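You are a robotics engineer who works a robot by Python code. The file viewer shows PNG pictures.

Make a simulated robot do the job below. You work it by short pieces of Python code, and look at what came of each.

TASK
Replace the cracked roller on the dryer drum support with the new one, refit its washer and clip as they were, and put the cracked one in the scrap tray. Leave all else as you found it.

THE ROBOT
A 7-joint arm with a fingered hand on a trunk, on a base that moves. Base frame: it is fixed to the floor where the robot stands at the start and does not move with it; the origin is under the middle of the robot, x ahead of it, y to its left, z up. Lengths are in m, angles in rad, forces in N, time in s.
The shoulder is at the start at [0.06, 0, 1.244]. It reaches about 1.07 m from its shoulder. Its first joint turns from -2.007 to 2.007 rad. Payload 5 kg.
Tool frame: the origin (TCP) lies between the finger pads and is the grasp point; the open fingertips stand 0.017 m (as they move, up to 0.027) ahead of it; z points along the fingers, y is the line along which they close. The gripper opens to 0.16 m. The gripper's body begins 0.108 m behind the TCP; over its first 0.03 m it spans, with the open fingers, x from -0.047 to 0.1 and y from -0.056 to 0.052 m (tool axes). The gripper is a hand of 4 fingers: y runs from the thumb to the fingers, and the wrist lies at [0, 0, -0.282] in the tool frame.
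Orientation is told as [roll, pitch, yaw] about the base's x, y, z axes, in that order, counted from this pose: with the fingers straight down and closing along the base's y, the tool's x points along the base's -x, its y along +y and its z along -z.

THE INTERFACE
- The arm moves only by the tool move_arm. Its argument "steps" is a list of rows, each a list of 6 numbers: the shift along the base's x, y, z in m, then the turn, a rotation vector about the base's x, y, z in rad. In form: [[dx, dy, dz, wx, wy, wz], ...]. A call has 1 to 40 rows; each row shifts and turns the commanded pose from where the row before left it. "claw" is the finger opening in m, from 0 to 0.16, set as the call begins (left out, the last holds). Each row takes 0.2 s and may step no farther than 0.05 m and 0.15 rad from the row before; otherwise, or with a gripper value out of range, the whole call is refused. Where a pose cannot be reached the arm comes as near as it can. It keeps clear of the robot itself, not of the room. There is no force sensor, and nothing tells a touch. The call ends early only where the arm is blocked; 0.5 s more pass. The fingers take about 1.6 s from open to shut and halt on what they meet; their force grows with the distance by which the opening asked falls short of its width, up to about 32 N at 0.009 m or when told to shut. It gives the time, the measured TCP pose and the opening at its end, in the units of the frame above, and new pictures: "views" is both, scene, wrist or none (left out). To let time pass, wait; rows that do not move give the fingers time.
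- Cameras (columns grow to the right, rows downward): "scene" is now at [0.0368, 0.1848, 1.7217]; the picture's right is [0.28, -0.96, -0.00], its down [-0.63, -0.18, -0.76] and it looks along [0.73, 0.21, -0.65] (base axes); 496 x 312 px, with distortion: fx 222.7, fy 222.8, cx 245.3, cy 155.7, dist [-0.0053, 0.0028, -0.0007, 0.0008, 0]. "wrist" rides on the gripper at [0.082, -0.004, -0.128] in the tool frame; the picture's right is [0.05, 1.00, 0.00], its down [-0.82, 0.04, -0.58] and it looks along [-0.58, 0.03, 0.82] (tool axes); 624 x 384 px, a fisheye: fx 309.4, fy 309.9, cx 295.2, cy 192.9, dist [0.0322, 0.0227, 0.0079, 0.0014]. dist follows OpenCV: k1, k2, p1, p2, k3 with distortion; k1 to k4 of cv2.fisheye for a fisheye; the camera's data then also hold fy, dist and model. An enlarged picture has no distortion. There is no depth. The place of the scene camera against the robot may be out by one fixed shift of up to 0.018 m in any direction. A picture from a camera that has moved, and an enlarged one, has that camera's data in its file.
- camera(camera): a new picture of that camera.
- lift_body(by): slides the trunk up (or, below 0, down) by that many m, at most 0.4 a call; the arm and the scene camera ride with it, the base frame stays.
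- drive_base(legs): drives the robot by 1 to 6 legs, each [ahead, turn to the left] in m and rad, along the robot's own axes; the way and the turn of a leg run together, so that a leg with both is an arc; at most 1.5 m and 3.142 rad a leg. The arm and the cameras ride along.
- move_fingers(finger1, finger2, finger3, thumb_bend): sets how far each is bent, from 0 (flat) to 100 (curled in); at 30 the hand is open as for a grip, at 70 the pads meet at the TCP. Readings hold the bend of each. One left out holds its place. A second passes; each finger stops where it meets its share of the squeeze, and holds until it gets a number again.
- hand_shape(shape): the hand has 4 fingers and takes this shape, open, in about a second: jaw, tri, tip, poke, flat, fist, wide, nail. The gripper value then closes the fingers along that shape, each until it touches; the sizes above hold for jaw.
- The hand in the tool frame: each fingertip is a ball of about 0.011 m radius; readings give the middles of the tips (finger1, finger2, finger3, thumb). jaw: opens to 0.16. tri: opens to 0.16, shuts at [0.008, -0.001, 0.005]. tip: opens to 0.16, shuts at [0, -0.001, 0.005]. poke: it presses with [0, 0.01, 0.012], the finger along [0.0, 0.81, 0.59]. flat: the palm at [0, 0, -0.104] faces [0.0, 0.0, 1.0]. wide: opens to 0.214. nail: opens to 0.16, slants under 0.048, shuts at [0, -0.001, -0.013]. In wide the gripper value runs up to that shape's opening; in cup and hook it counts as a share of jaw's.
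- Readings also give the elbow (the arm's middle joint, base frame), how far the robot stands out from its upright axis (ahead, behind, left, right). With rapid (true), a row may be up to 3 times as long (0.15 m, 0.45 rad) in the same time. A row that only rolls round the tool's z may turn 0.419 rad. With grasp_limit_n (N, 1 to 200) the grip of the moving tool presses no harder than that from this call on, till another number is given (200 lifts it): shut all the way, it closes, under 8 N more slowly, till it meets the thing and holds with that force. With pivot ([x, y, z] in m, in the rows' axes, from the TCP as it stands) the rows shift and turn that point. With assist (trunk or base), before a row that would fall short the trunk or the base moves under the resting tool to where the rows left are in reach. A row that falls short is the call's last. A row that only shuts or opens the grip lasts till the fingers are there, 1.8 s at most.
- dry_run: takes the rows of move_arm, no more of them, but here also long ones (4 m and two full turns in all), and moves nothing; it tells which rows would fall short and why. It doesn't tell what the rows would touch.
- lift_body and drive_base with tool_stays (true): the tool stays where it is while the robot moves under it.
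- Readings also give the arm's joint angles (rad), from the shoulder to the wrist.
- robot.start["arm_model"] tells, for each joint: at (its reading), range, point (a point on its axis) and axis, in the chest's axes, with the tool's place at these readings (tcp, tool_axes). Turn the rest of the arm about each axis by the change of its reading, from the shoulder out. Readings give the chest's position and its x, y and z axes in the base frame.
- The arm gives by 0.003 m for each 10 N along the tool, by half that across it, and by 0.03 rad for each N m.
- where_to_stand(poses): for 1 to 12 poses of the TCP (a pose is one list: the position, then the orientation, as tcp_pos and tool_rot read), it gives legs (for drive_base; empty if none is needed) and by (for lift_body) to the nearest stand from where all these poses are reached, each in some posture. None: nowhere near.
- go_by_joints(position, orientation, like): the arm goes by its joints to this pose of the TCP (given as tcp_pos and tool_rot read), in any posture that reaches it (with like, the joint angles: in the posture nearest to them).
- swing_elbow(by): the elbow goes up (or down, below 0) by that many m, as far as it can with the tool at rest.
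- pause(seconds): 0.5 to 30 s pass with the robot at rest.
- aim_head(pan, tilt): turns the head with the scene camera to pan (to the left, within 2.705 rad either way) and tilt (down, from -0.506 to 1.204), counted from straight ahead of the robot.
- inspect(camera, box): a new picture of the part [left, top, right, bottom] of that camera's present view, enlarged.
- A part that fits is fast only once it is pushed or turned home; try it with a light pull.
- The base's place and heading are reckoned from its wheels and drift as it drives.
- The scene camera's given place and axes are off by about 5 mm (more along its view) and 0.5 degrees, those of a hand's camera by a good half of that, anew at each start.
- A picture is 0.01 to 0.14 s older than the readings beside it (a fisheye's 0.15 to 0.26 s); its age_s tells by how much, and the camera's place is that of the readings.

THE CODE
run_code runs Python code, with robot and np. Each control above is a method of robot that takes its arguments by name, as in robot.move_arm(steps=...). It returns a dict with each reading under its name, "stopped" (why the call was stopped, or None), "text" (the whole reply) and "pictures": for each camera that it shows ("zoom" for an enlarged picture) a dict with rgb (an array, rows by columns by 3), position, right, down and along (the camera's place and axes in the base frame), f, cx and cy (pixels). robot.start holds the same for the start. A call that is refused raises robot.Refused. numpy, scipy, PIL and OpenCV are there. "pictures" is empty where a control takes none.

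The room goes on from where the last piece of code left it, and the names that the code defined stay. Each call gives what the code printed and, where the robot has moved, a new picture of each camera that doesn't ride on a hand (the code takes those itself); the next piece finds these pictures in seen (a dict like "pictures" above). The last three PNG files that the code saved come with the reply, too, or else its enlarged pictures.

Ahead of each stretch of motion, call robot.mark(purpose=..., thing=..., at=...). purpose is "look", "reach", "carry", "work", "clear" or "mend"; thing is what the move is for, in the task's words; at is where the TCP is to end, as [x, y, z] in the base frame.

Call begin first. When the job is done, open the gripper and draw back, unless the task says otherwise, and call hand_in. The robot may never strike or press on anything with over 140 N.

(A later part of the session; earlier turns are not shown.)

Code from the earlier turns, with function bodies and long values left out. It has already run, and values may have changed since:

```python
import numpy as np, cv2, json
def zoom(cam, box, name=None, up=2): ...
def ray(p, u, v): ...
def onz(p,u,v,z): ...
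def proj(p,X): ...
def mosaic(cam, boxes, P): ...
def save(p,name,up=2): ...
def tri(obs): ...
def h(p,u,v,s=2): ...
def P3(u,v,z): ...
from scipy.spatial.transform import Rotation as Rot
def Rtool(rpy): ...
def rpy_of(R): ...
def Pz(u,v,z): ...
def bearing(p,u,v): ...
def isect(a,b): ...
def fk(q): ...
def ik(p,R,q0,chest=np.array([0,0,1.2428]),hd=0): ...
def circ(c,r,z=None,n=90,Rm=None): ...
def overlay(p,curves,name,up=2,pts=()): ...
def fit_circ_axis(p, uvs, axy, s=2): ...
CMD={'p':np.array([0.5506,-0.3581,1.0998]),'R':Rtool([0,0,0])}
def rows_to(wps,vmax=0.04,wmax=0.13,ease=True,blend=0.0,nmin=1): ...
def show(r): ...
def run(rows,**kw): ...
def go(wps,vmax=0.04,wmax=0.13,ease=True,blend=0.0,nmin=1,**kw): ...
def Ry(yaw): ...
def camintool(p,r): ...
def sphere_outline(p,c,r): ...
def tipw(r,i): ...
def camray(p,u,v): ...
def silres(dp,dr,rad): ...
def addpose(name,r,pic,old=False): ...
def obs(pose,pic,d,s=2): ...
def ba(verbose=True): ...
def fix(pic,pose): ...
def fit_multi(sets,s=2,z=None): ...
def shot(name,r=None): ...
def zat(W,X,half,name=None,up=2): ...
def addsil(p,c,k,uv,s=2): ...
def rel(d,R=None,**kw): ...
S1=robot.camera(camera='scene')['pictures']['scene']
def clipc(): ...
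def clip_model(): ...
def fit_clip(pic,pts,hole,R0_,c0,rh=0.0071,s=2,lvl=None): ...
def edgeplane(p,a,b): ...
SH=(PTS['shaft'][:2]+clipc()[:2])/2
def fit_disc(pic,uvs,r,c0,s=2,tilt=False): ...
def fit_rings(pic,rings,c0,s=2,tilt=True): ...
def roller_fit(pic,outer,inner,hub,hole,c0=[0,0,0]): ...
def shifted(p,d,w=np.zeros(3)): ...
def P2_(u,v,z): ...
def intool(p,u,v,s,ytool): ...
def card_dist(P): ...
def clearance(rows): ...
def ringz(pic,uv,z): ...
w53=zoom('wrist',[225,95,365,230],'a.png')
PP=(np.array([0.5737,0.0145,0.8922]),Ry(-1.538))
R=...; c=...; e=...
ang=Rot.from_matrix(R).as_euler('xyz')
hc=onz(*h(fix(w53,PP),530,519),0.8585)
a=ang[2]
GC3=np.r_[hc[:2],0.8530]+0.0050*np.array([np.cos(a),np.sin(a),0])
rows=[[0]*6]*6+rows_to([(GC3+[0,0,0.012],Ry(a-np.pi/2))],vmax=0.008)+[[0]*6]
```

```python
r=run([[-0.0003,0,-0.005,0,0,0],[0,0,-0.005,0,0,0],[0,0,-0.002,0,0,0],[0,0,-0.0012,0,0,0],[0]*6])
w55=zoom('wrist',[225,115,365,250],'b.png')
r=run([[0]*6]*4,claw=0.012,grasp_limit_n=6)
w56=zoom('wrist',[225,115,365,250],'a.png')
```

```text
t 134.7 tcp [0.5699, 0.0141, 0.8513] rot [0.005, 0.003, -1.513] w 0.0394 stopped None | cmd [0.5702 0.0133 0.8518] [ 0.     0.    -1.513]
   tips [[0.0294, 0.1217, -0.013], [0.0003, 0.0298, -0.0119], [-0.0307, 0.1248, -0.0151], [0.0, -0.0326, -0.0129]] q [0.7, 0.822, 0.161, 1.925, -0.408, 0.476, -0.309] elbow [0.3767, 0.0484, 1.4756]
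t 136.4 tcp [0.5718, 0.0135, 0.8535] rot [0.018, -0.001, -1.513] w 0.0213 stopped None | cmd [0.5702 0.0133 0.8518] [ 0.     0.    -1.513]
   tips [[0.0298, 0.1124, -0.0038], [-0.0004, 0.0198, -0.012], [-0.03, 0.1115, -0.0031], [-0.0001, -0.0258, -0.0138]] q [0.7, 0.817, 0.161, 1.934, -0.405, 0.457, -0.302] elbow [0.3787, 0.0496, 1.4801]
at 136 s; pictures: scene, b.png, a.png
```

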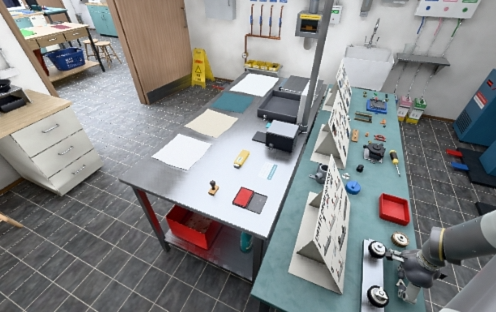

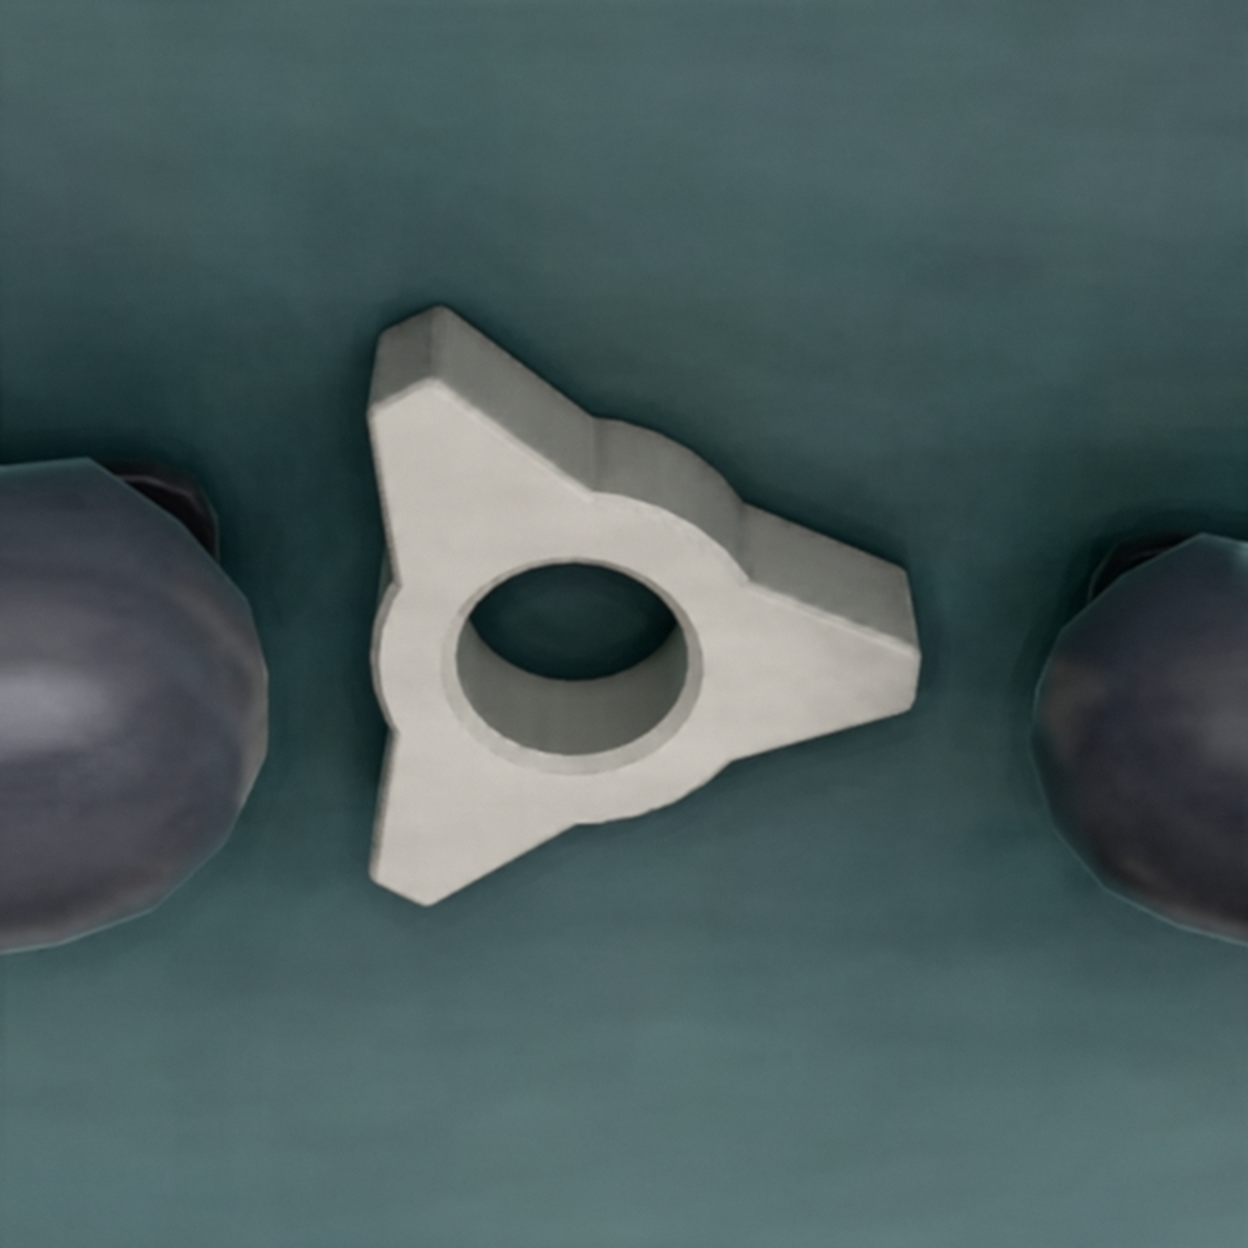

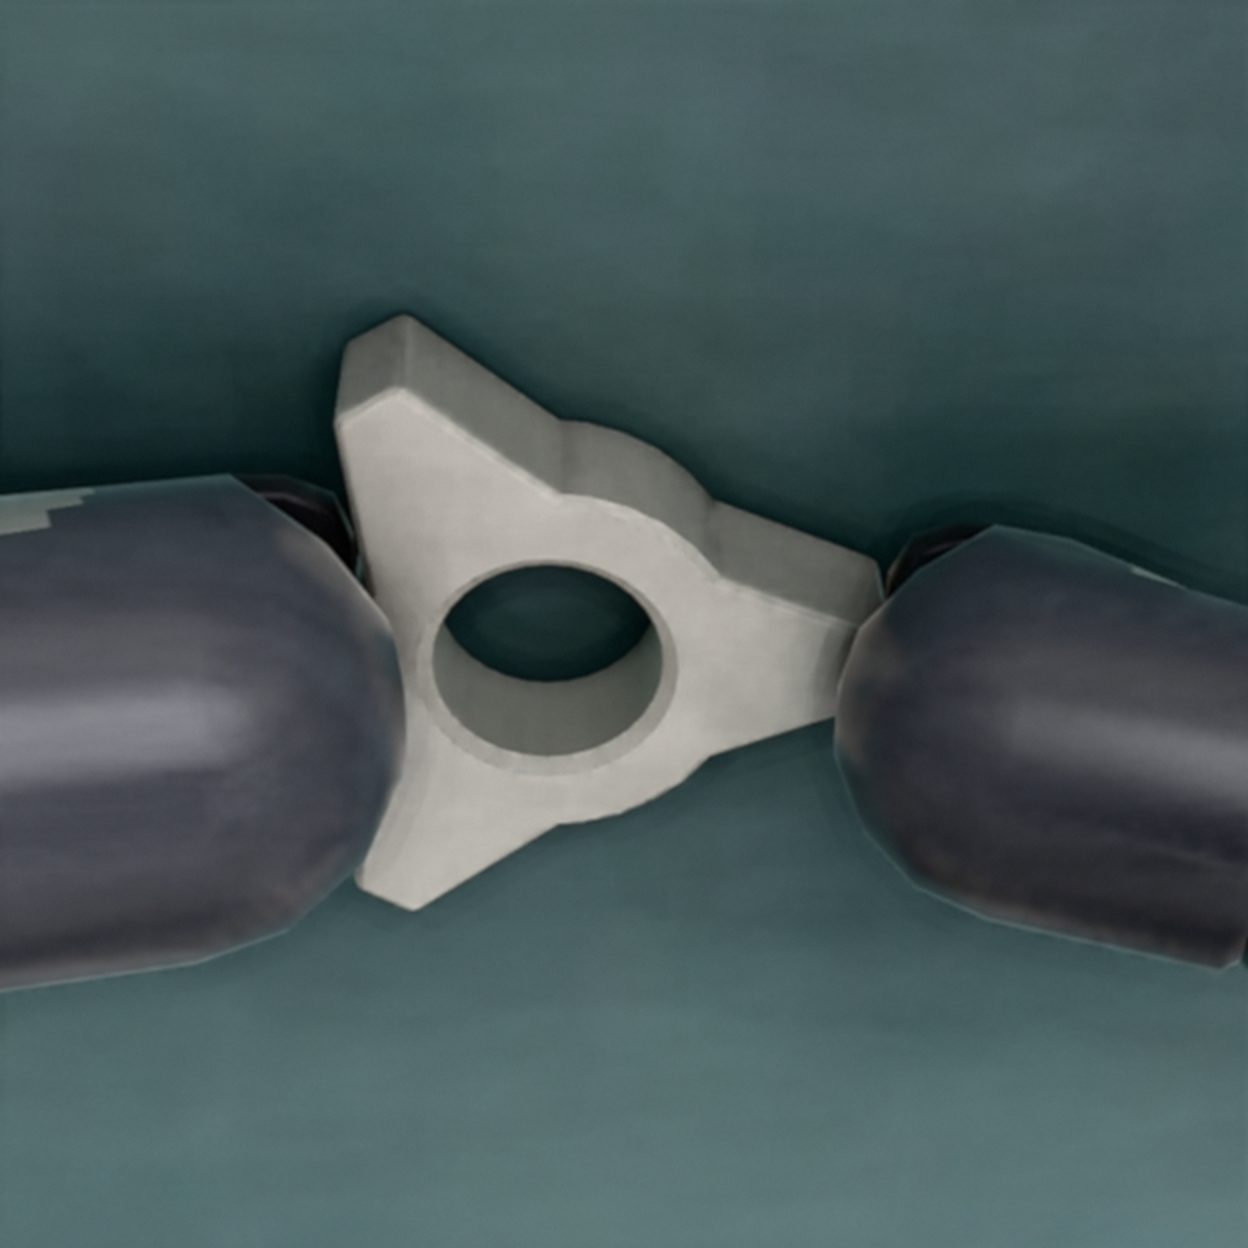

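```python
robot.mark(purpose='carry',thing='clip, onto the shaft',at=[SH[0]+0.0055,SH[1],0.935])
r=run([[0,0,z,0,0,0] for z in (0.003,0.005,0.008,0.008)])
w57=zoom('wrist',[225,115,365,250],'a.png')
```

```text
t 137.6 tcp [0.5708, 0.0121, 0.8757] rot [0.003, -0.002, -1.512] w 0.0204 stopped None | cmd [0.5702 0.0133 0.8758] [ 0.     0.    -1.513]
   tips [[0.0289, 0.097, 0.0038], [0.0, 0.0188, -0.0108], [-0.0301, 0.0997, 0.0032], [-0.0001, -0.0258, -0.0138]] q [0.707, 0.77, 0.171, 1.939, -0.41, 0.522, -0.33] elbow [0.3662, 0.0542, 1.4941]
at 138 s; pictures: scene, a.png
```

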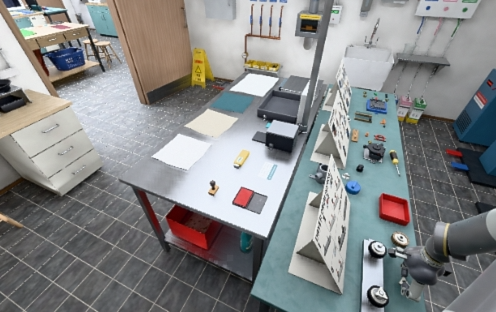

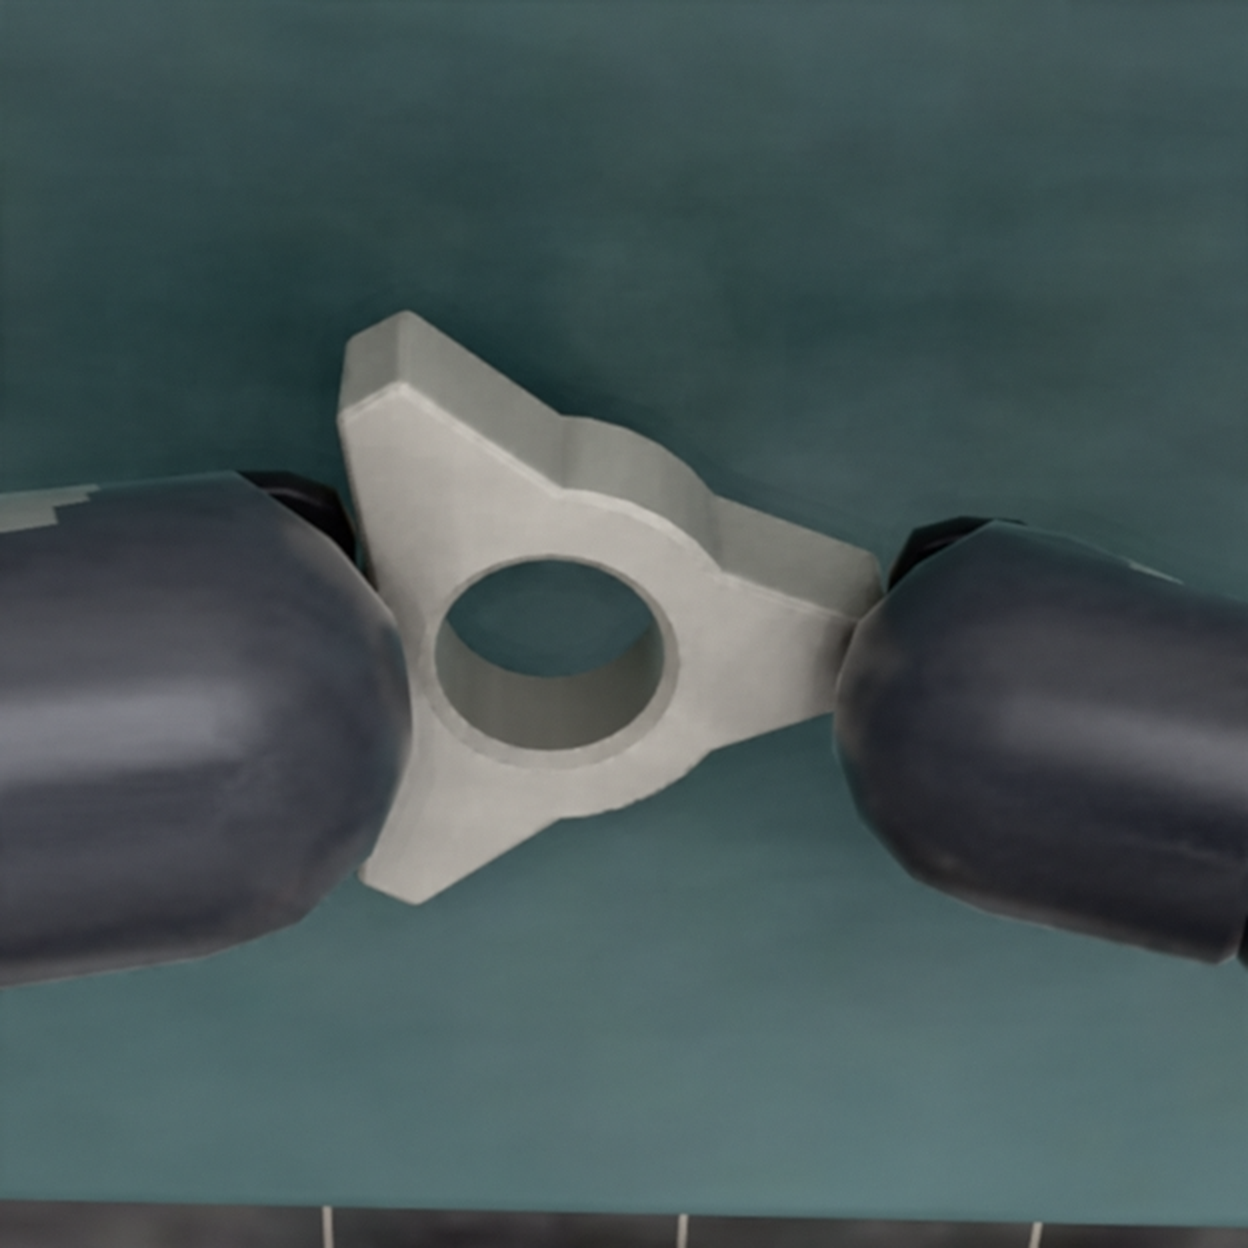

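```python
FRn=(np.zeros(3),CMD['R'].copy())
c,R,e=fit_clip(fix(w57,FRn),{'tipB1':(402,384),'tipB2':(338,420),'tipC1':(360,877),'tipC2':(415,905)},[(420,658),(550,553),(680,657),(550,770)],np.eye(3),np.array([-0.006,0,0.005]))
print(c*1000,np.degrees(Rot.from_matrix(R).as_euler('xyz')),e)
c2,R2,e=fit_clip(fix(w55,FRn),{'tipA1':(912,706),'tipA2':(919,655),'tipB1':(433,378),'tipB2':(368,415),'tipC1':(371,877),'tipC2':(426,906)},[(442,660),(573,556),(704,663),(573,774)],np.eye(3),np.array([-0.006,0,0.005]))
print('on bench',c2*1000,np.degrees(Rot.from_matrix(R2).as_euler('xyz')),e)
c3,R3,e=fit_clip(fix(w55,FRn),{'tipB1':(433,378),'tipB2':(368,415),'tipC1':(371,877),'tipC2':(426,906)},[(442,660),(573,556),(704,663),(573,774)],np.eye(3),np.array([-0.006,0,0.005]))
print('on bench, 4 pts',c3*1000,np.degrees(Rot.from_matrix(R3).as_euler('xyz')),e)
```

```text
[-5.7669 -1.0736  6.97  ] [1.2139 0.67   4.6177] 0.22845436620853518
on bench [-4.6149 -0.5284  7.8474] [0.8806 0.4784 2.999 ] 0.2506331844574841
on bench, 4 pts [-4.6009 -0.0573  8.6211] [1.3322 0.0521 2.9854] 0.2788345882852022
at 138 s; pictures: none, as the robot has not moved
```

```python
AK=np.array([0.6326,0.1141,0.9490])
rows=rows_to([([0.574,0.02,0.968],None),(np.r_[AK[:2],0.97],None),(AK+[0,0,0.003],None)],vmax=0.022,blend=0.03)+[[0,0,-0.002,0,0,0],[0,0,-0.001,0,0,0],[0]*6]
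r=run(rows)
W30=shot('P30'); w58=zoom('wrist',[220,90,380,240],'a.png'); w59=zoom('wrist',[252,140,327,212],'b.png')
```

```text
t 140.4 tcp [0.6327, 0.1149, 0.9503] rot [0.001, -0.002, -1.512] w 0.0201 stopped None | cmd [0.6326 0.1141 0.949 ] [ 0.     0.    -1.513]
   tips [[0.0296, 0.0948, 0.0058], [0.0, 0.0188, -0.0108], [-0.0301, 0.0997, 0.0032], [-0.0001, -0.0258, -0.0138]] q [0.534, 0.675, 0.239, 1.845, -0.445, 0.754, -0.206] elbow [0.3645, 0.1123, 1.5232]
P30 reading [0.6327 0.1149 0.9503] [ 0.001 -0.002 -1.512] from cam [0.6327 0.1138 0.9493] [ 0.0013 -0.0014 -1.5138]
at 140 s; pictures: scene, a.png, b.png
```

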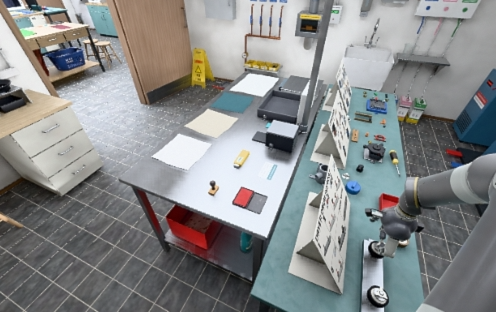

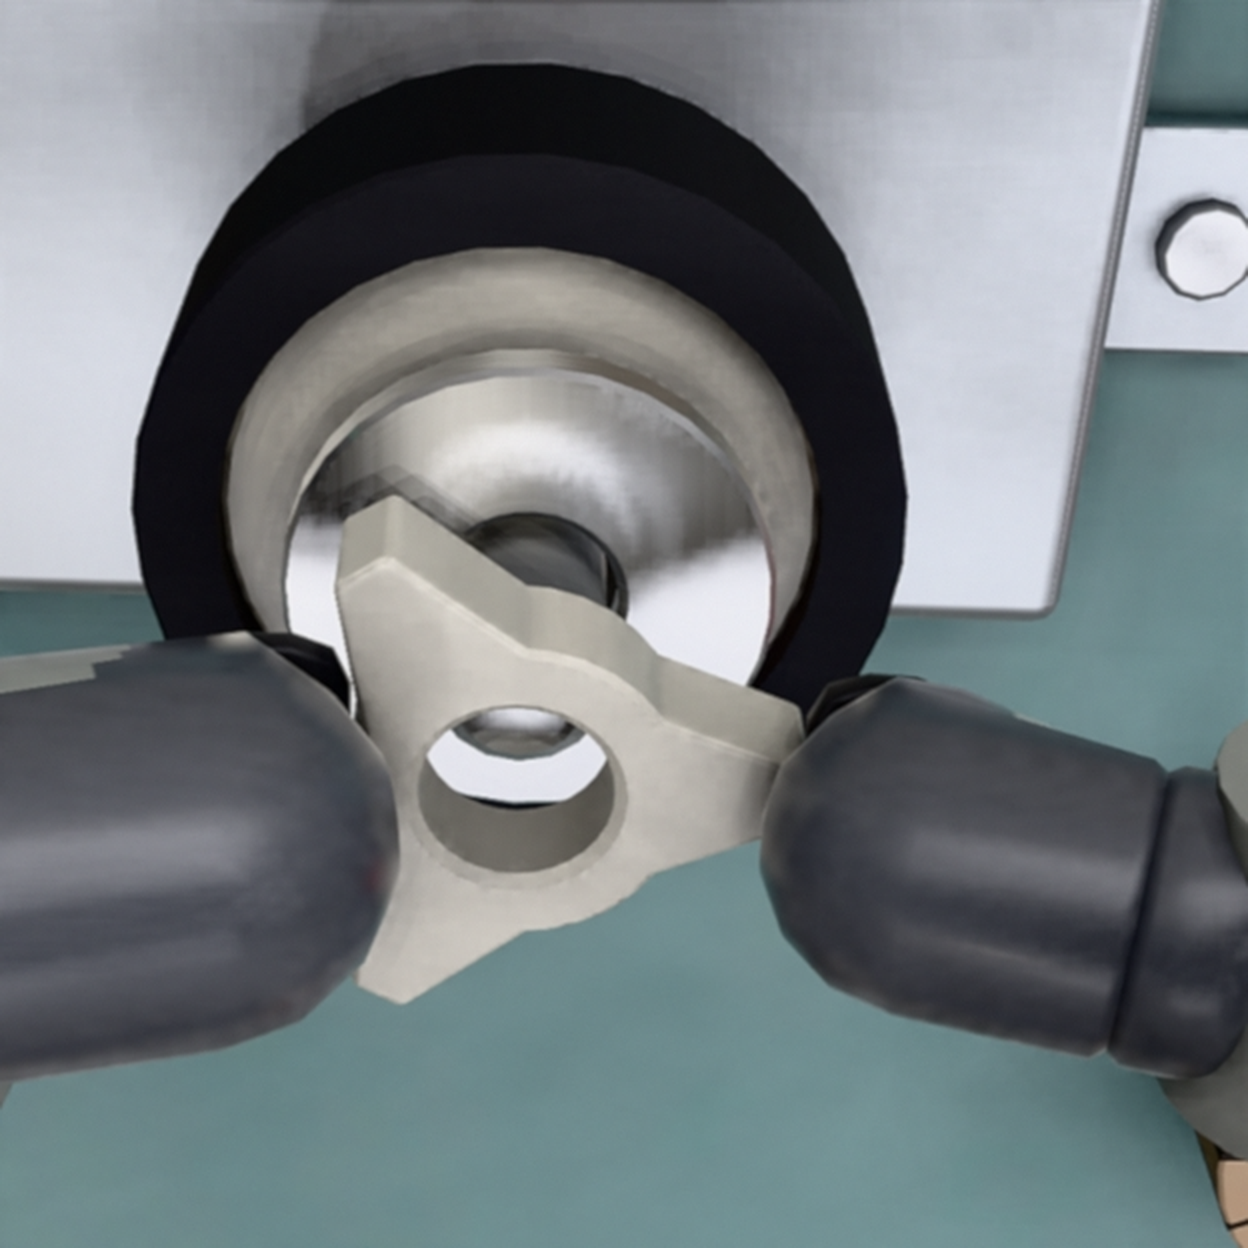

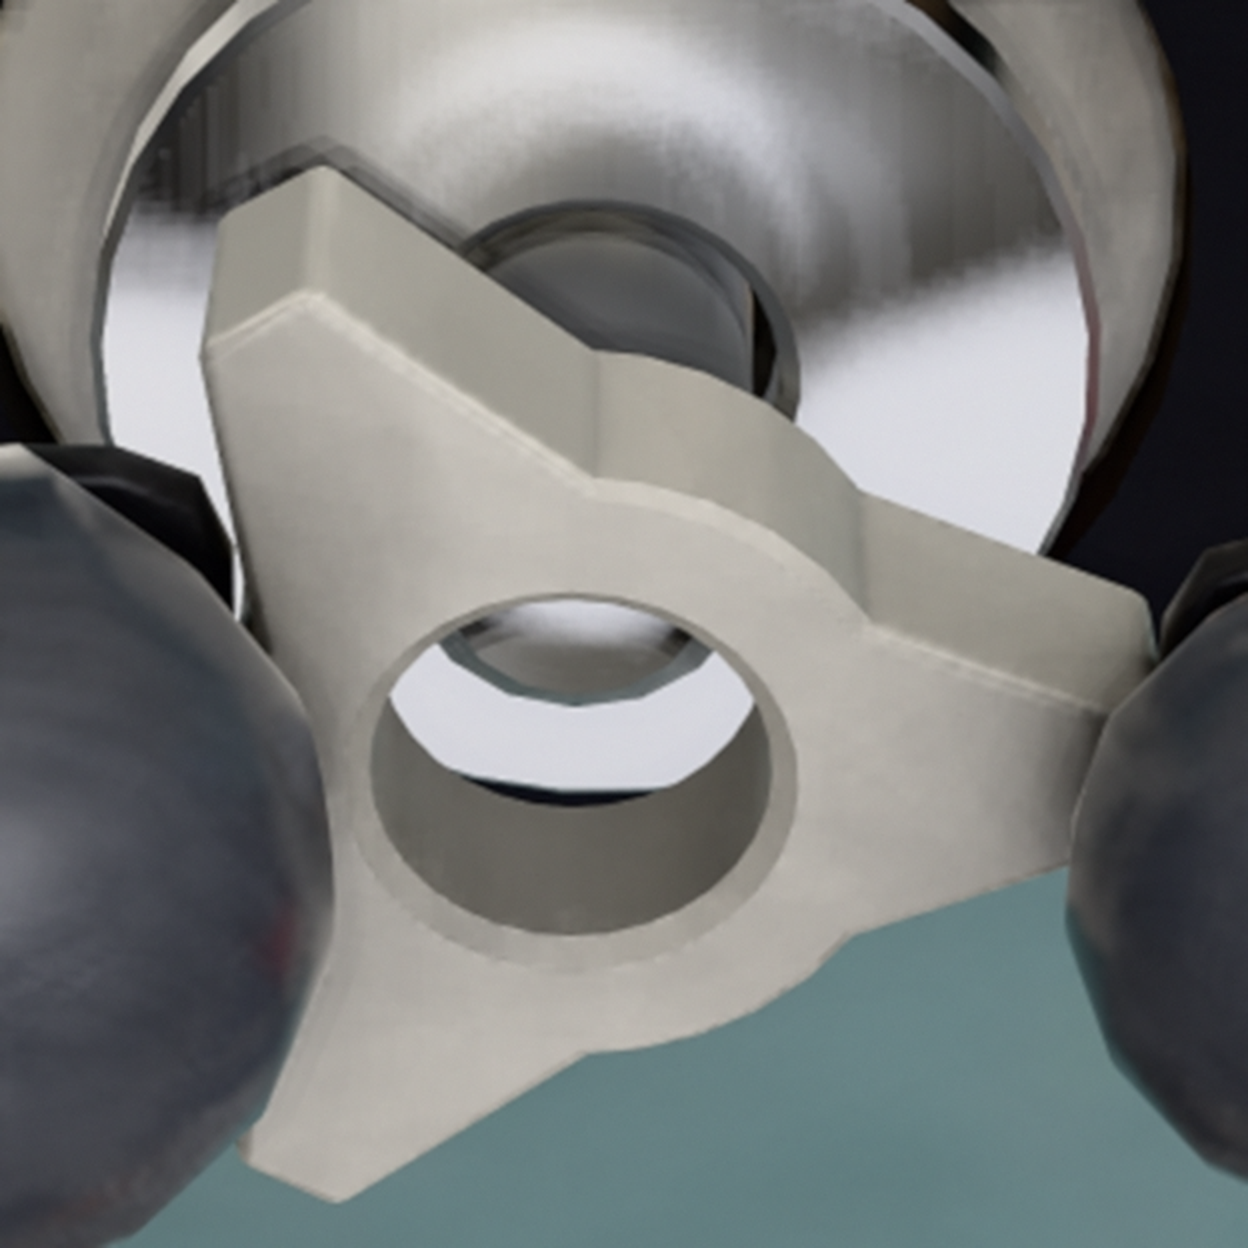

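```python
p59=fix(w59,FRn); p58=fix(w58,FRn)
c,R,e=fit_clip(p59,{'tipB1':(308,294),'tipB2':(203,358),'tipC1':(240,1153),'tipC2':(338,1203)},[(345,775),(570,591),(798,772),(570,972)],np.eye(3),np.array([-0.006,0,0.005]))
print(c*1000,np.degrees(Rot.from_matrix(R).as_euler('xyz')),e)
ty=fit_rings(p58,[([(530,154),(330,205),(730,205),(907,500),(880,635),(155,615),(133,505)],0.0296,0)],[0,0,-0.03],tilt=False); print('tyre',ty)
wa=fit_rings(p58,[([(286,590),(320,470),(525,376),(700,440),(771,590),(755,675)],0.0176,0)],[0,0,-0.02],tilt=False); print('washer',wa)
for ztcp in (0.949,0.950):
    print(ztcp,'shaft',fit_rings(p59,[([(440,642),(510,692),(577,706),(650,691),(714,652)],0.0058,0)],[0,0,-0.009],tilt=False)[0], (onz(*h(p59,577,706),0.9407-ztcp)+0.0058*np.array([0,1,0]))*1000)
for zt in (0.005,0.006,0.007):
    print(zt,'clip top',onz(*h(p59,571,777),zt)*1000,'bore bottom',(onz(*h(p59,572,807),zt-0.0083)+0.0063*np.array([0,1,0]))*1000)
```

```text
[-6.0061 -1.2109  6.778 ] [ 1.2483 -0.7108  4.7196] 0.27825751617746414
tyre (array([ -6.5335,  -1.0855, -29.4023]), array([0.0004, 0.    ]), np.float64(0.49))
washer (array([ -5.8862,  -0.1242, -17.2266]), array([-0.0001, -0.    ]), np.float64(0.2))
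0.949 shaft [-6.1477 -0.7296 -6.2689] [-5.6323 -2.0603 -8.3   ]
0.95 shaft [-6.1477 -0.7296 -6.2689] [-5.5991 -2.7031 -9.3   ]
0.005 clip top [-6.0273 -2.0027  5.    ] bore bottom [-5.6069 -2.4381 -3.3   ]
0.006 clip top [-6.061  -1.3382  6.    ] bore bottom [-5.6416 -1.7643 -2.3   ]
0.007 clip top [-6.0946 -0.6736  7.    ] bore bottom [-5.6763 -1.0904 -1.3   ]
at 140 s; pictures: none, as the robot has not moved
```

```python
r=run([[0,-0.0005,-0.0015,0,0,0],[0,0,-0.0015,0,0,0],[0,0,-0.002,0,0,0],[0,0,-0.002,0,0,0],[0,0,-0.0015,0,0,0],[0]*6])
w60=zoom('wrist',[225,115,365,250],'a.png')
```

```text
t 141.8 tcp [0.6316, 0.1153, 0.9428] rot [0.001, -0.002, -1.512] w 0.0207 stopped None | cmd [0.6326 0.1136 0.9405] [ 0.     0.    -1.513]
   tips [[0.0296, 0.0948, 0.0058], [-0.0006, 0.0193, -0.0117], [-0.0301, 0.0997, 0.0032], [-0.0001, -0.0258, -0.0138]] q [0.531, 0.689, 0.234, 1.847, -0.443, 0.737, -0.197] elbow [0.3681, 0.1138, 1.5145]
at 142 s; pictures: scene, a.png
```

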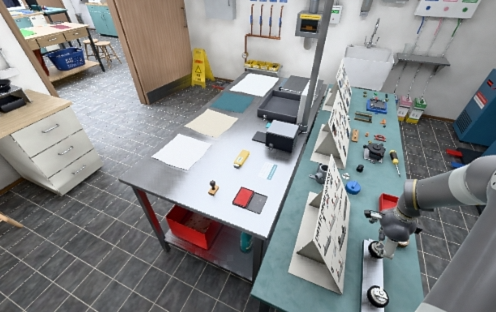

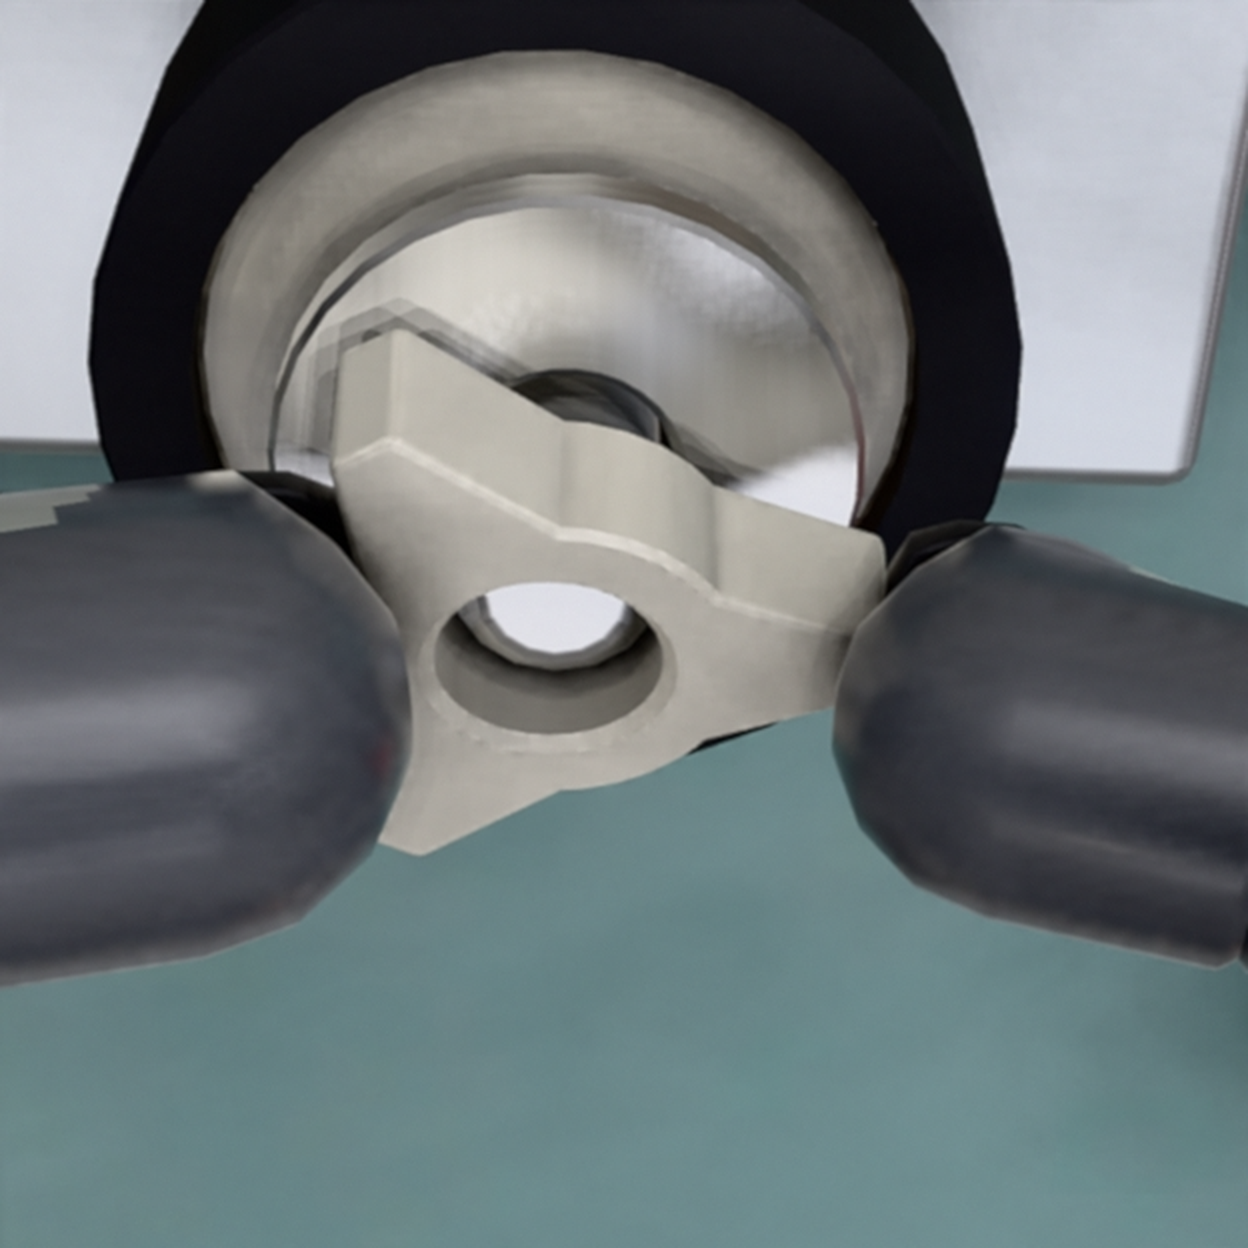

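```python
W31=shot('P31'); w61=zoom('wrist',[252,140,327,212],'b.png'); w62=zoom('wrist',[220,90,380,240],'c.png')
s6=zat(S1,np.r_[SH,0.94],13,'a.png')
p60=fix(w60,FRn)
c,R,e=fit_clip(p60,{'tipB1':(393,440),'tipB2':(332,467),'tipC2':(420,856)},[(420,668),(550,580),(678,668),(550,755)],Rot.from_euler('x',0.25).as_matrix(),np.array([-0.006,0,0.005]))
print(c*1000,np.degrees(Rot.from_matrix(R).as_euler('xyz')),e,'bottom centre',(c-0.009*R[:,2])*1000)
```

```text
P31 reading [0.6316 0.1153 0.9428] [ 0.001 -0.002 -1.512] from cam [0.6329 0.1128 0.9416] [ 0.0007 -0.0019 -1.5122]
[-5.7909 -1.8406  6.4058] [14.7493 -0.5048  4.7847] 0.1971715673455771 bottom centre [-5.9056  0.4491 -2.2973]
at 142 s; pictures: b.png, c.png, a.png
```

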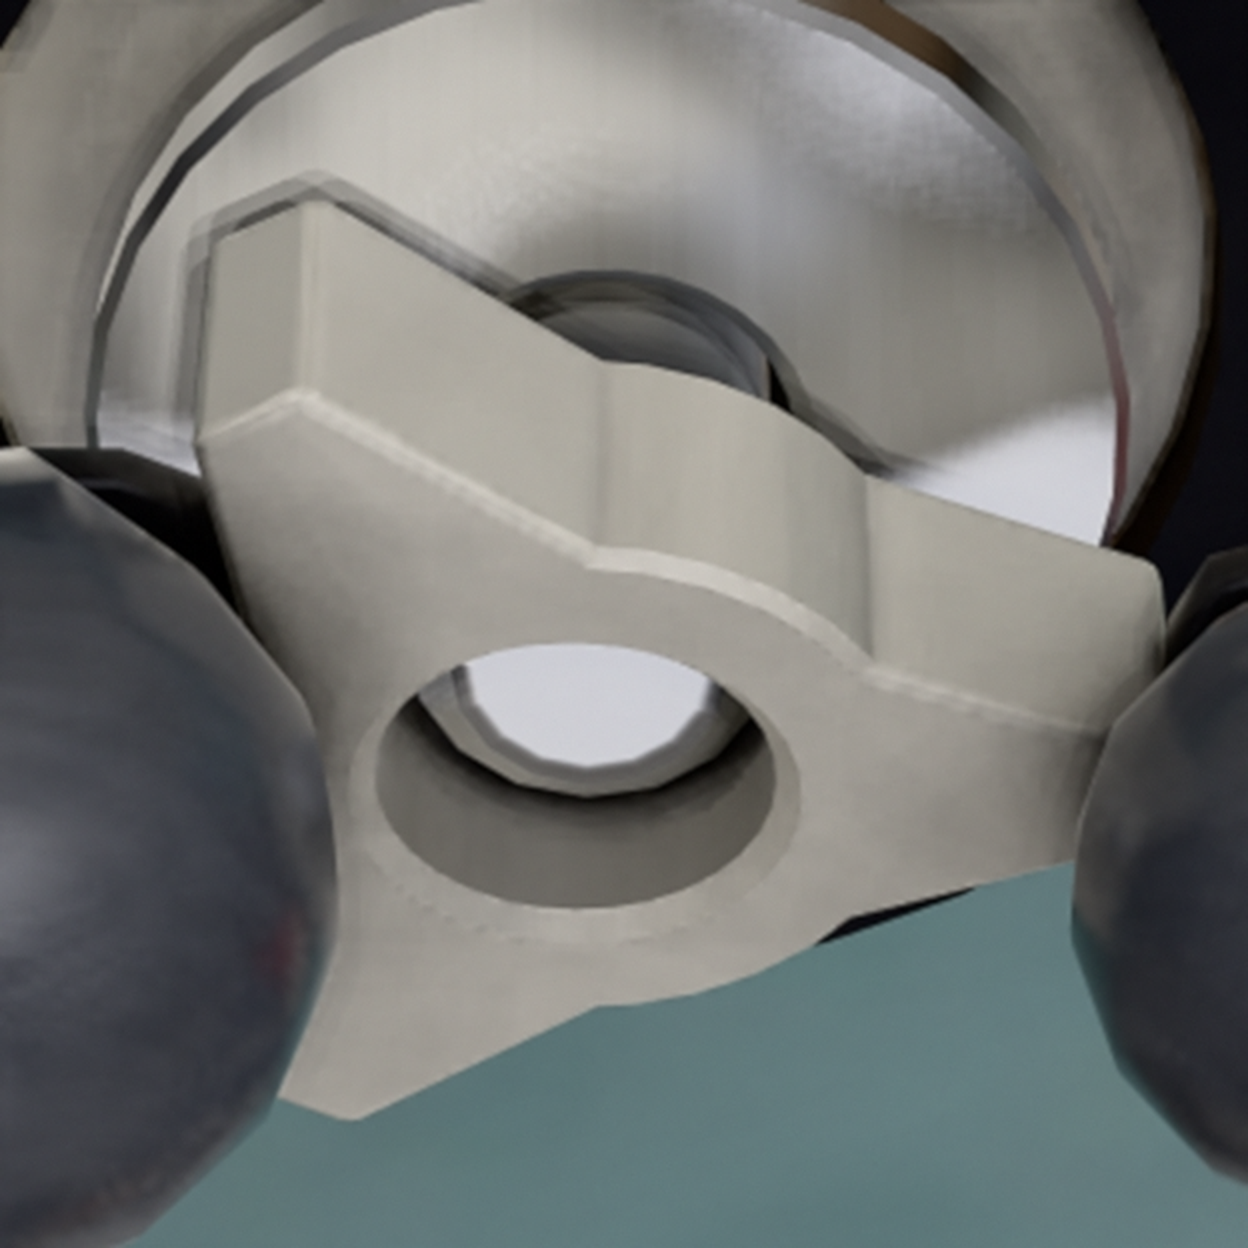

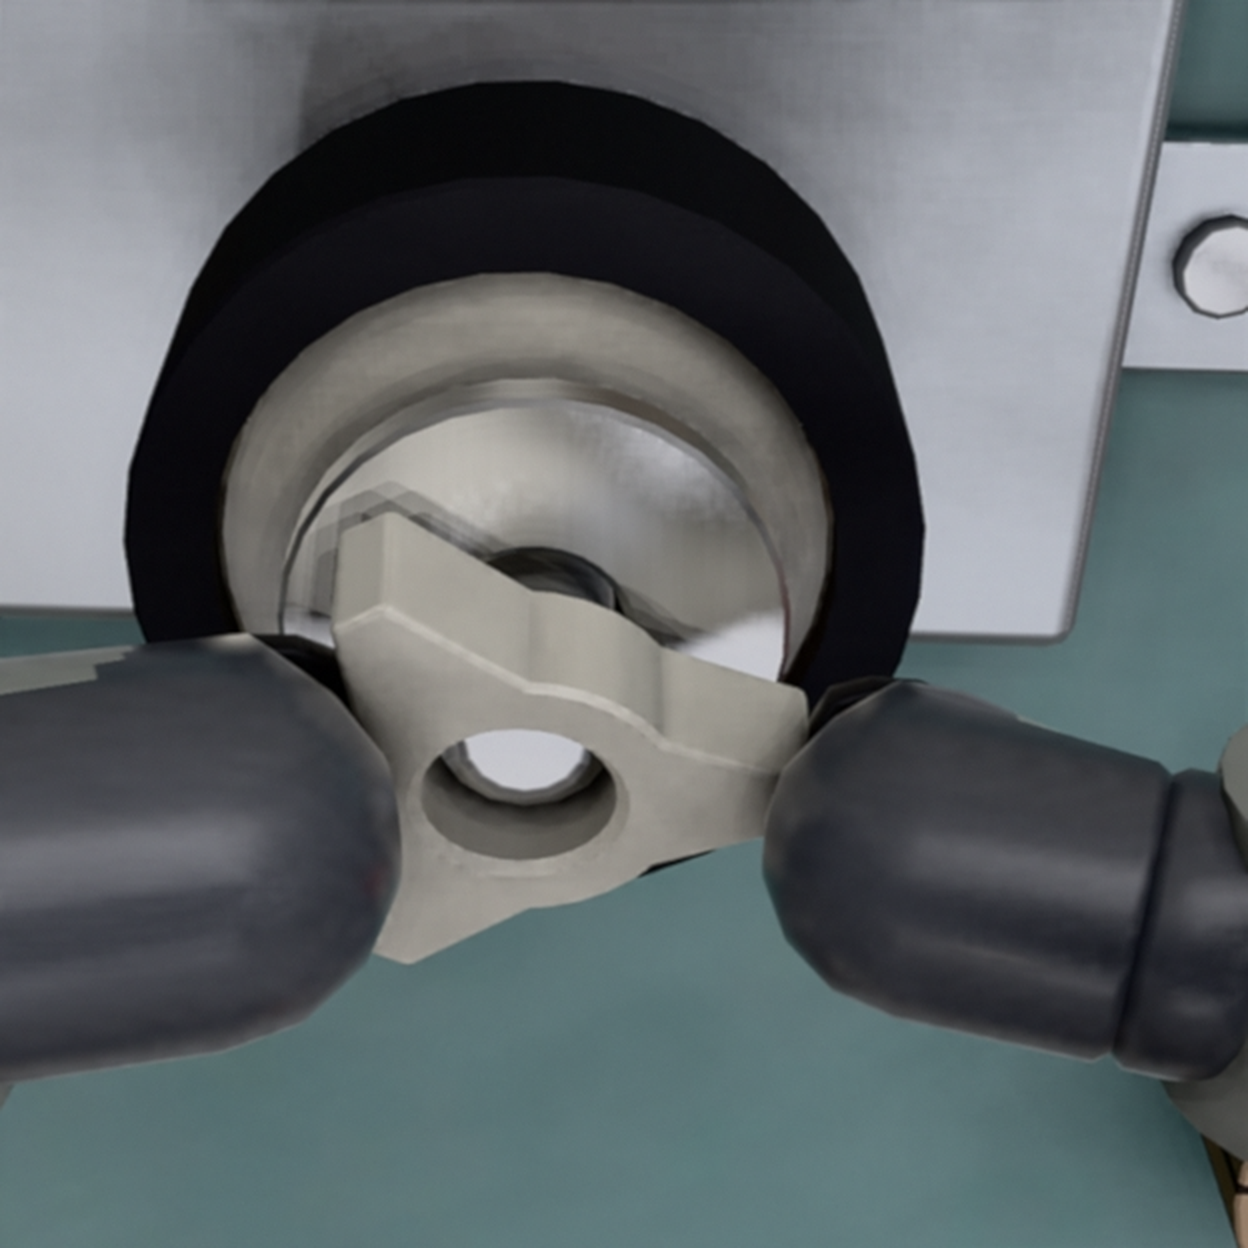

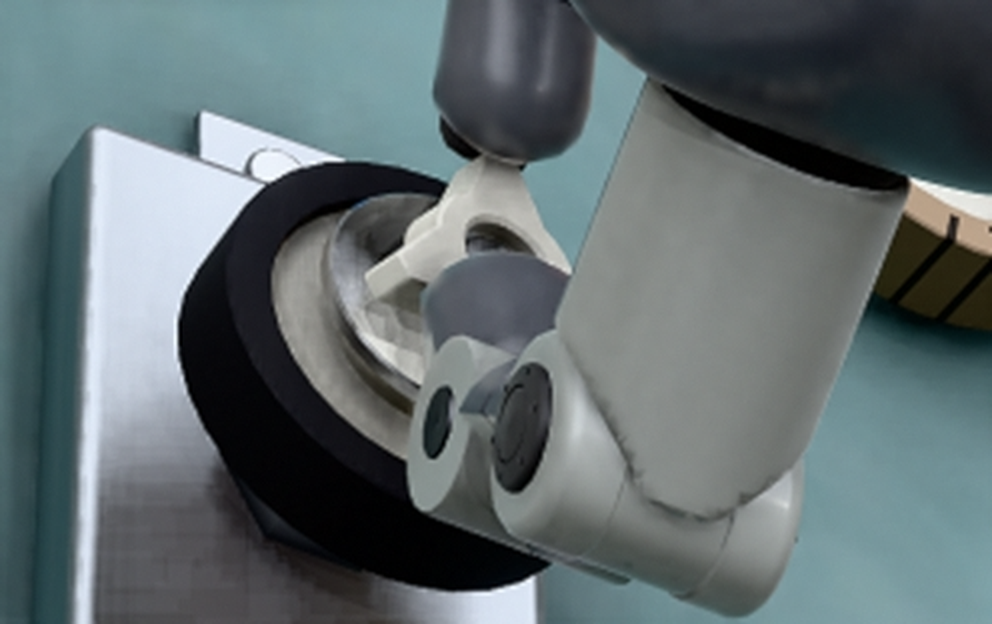

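```python
p61=fix(w61,FRn); p62=fix(w62,FRn)
c,R,e=fit_clip(p61,{'tipB1':(302,396),'tipB2':(197,443),'tipC2':(352,1121)},[(348,792),(572,641),(802,792),(572,943)],Rot.from_euler('x',0.25).as_matrix(),np.array([-0.006,0,0.005]))
print(c*1000,np.degrees(Rot.from_matrix(R).as_euler('xyz')),e,'bottom centre',(c-0.009*R[:,2])*1000)
print('tyre',fit_rings(p62,[([(535,177),(330,228),(740,228),(925,530),(900,665),(147,635),(124,535)],0.0296,0)],[0,0,-0.03],tilt=False))
for z in (-0.001,0,0.001):
    print(z,'flat',(onz(*h(p61,588,766),z)+[0,0.004,0])*1000,'chamfer',(onz(*h(p61,590,798),z-0.0015)+[0,0.00585,0])*1000)
```

```text
[-5.8281 -1.812   6.4249] [14.9758 -0.4467  4.8578] 0.13535248316891724 bottom centre [-5.9575  0.5111 -2.2691]
tyre (array([ -5.9928,  -0.5212, -23.1707]), array([ 0.0003, -0.    ]), np.float64(0.43))
-0.001 flat [-5.3013 -1.4932 -1.    ] chamfer [-5.0612 -1.9195 -2.5   ]
0 flat [-5.339  -0.8324  0.    ] chamfer [-5.1003 -1.249  -1.5   ]
0.001 flat [-5.3767 -0.1717  1.    ] chamfer [-5.1394 -0.5784 -0.5   ]
at 142 s; pictures: none, as the robot has not moved
```

```python
robot.mark(purpose='work',thing='level the clip on the shaft and press it home',at=[0.6329,0.1149,0.933])
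r=run([[0.0003,0.0007,0.001,0,0,0],[0,0.0007,0,0,0,0],[0]*6,[0]*6])
W32=shot('P32'); w63=zoom('wrist',[252,140,327,212],'b.png')
```

```text
t 142.7 tcp [0.6316, 0.1153, 0.943] rot [0.001, -0.002, -1.512] w 0.0205 stopped None | cmd [0.6329 0.115  0.9415] [ 0.     0.    -1.513]
   tips [[0.0296, 0.0948, 0.0058], [0.0007, 0.0205, -0.0112], [-0.0301, 0.0997, 0.0032], [-0.0001, -0.0258, -0.0138]] q [0.529, 0.689, 0.234, 1.845, -0.443, 0.737, -0.195] elbow [0.3681, 0.1138, 1.5145]
P32 reading [0.6316 0.1153 0.943 ] [ 0.001 -0.002 -1.512] from cam [0.6328 0.1129 0.9417] [ 0.0011 -0.0021 -1.5123]
at 143 s; pictures: scene, b.png
```

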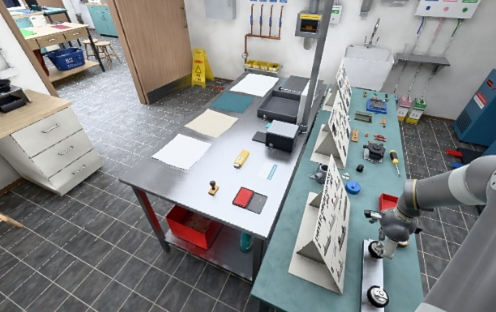

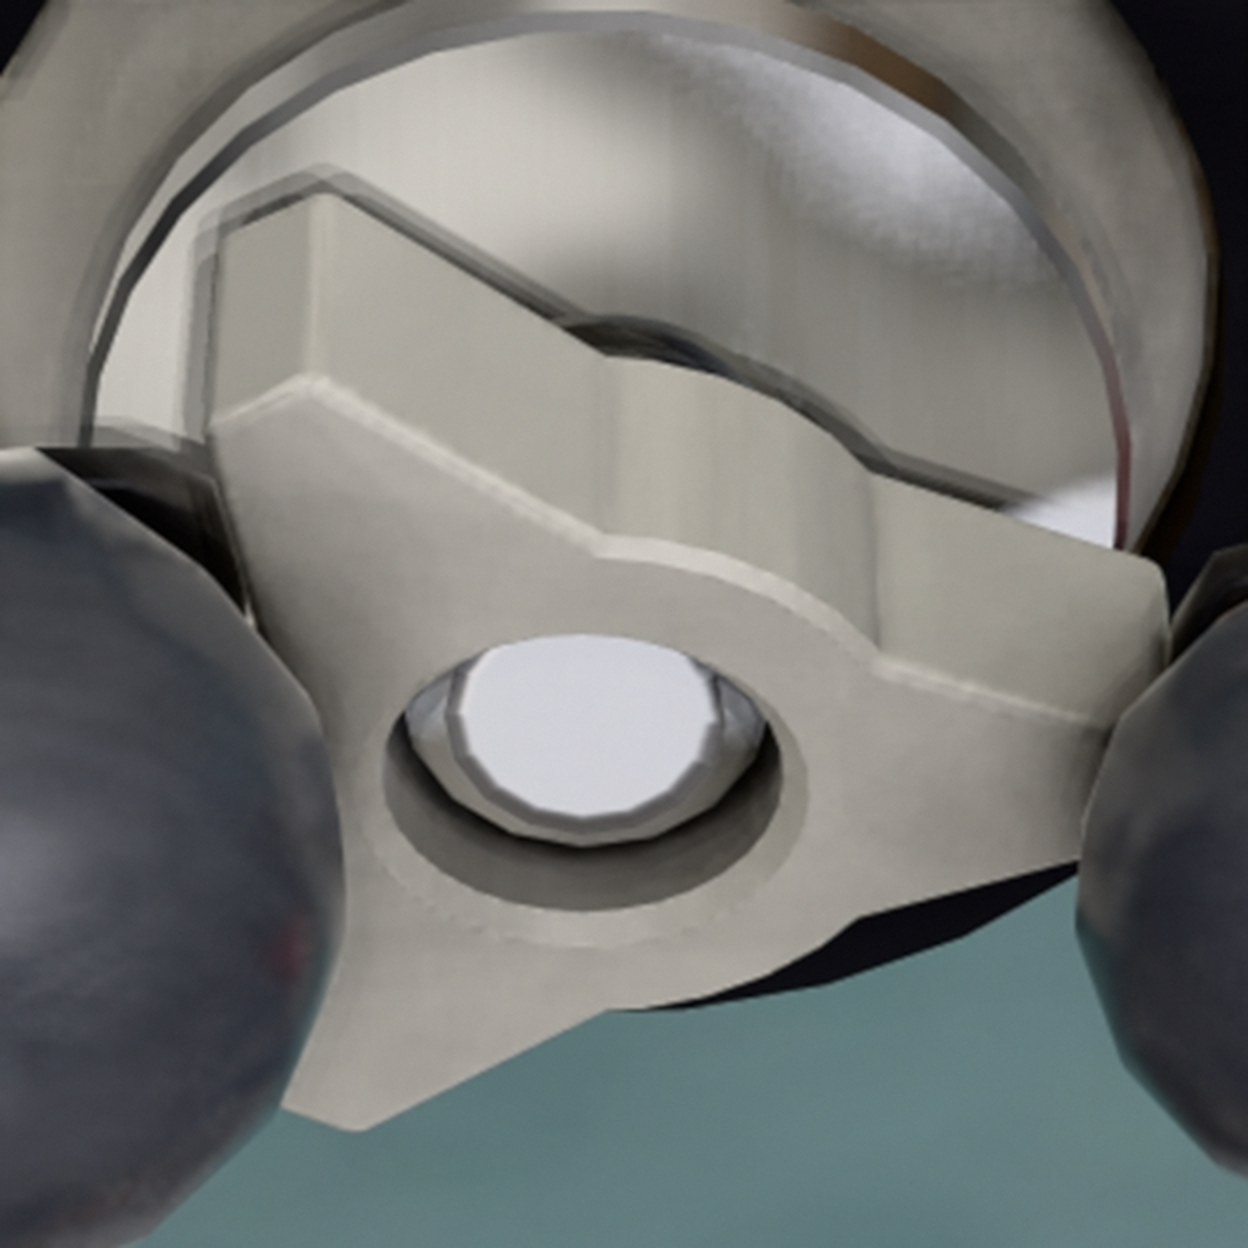

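```python
p63=fix(w63,FRn)
c,R,e=fit_clip(p63,{'tipB1':(316,380),'tipB2':(212,428),'tipC1':(281,1104),'tipC2':(359,1132)},[(358,790),(583,633),(808,792),(583,947)],Rot.from_euler('x',0.25).as_matrix(),np.array([-0.006,0,0.005]))
print(c*1000,np.degrees(Rot.from_matrix(R).as_euler('xyz')),e)
r=run([[0,0.0006,0,0,0,0],[0,0.0005,0,0,0,0],[0]*6,[0]*6])
w64=zoom('wrist',[252,140,327,212],'b.png')
```

```text
[-5.4727 -3.2115  4.1431] [11.8187 -0.7401  5.2627] 0.2892457099082958
t 143.6 tcp [0.6325, 0.1161, 0.9407] rot [0.001, -0.002, -1.512] w 0.02 stopped None | cmd [0.6329 0.1161 0.9415] [ 0.     0.    -1.513]
   tips [[0.0296, 0.0948, 0.0058], [0.0, 0.0191, -0.0109], [-0.0301, 0.0997, 0.0032], [-0.0001, -0.0258, -0.0138]] q [0.527, 0.691, 0.234, 1.845, -0.443, 0.737, -0.194] elbow [0.3702, 0.1094, 1.5174]
at 144 s; pictures: scene, b.png
```

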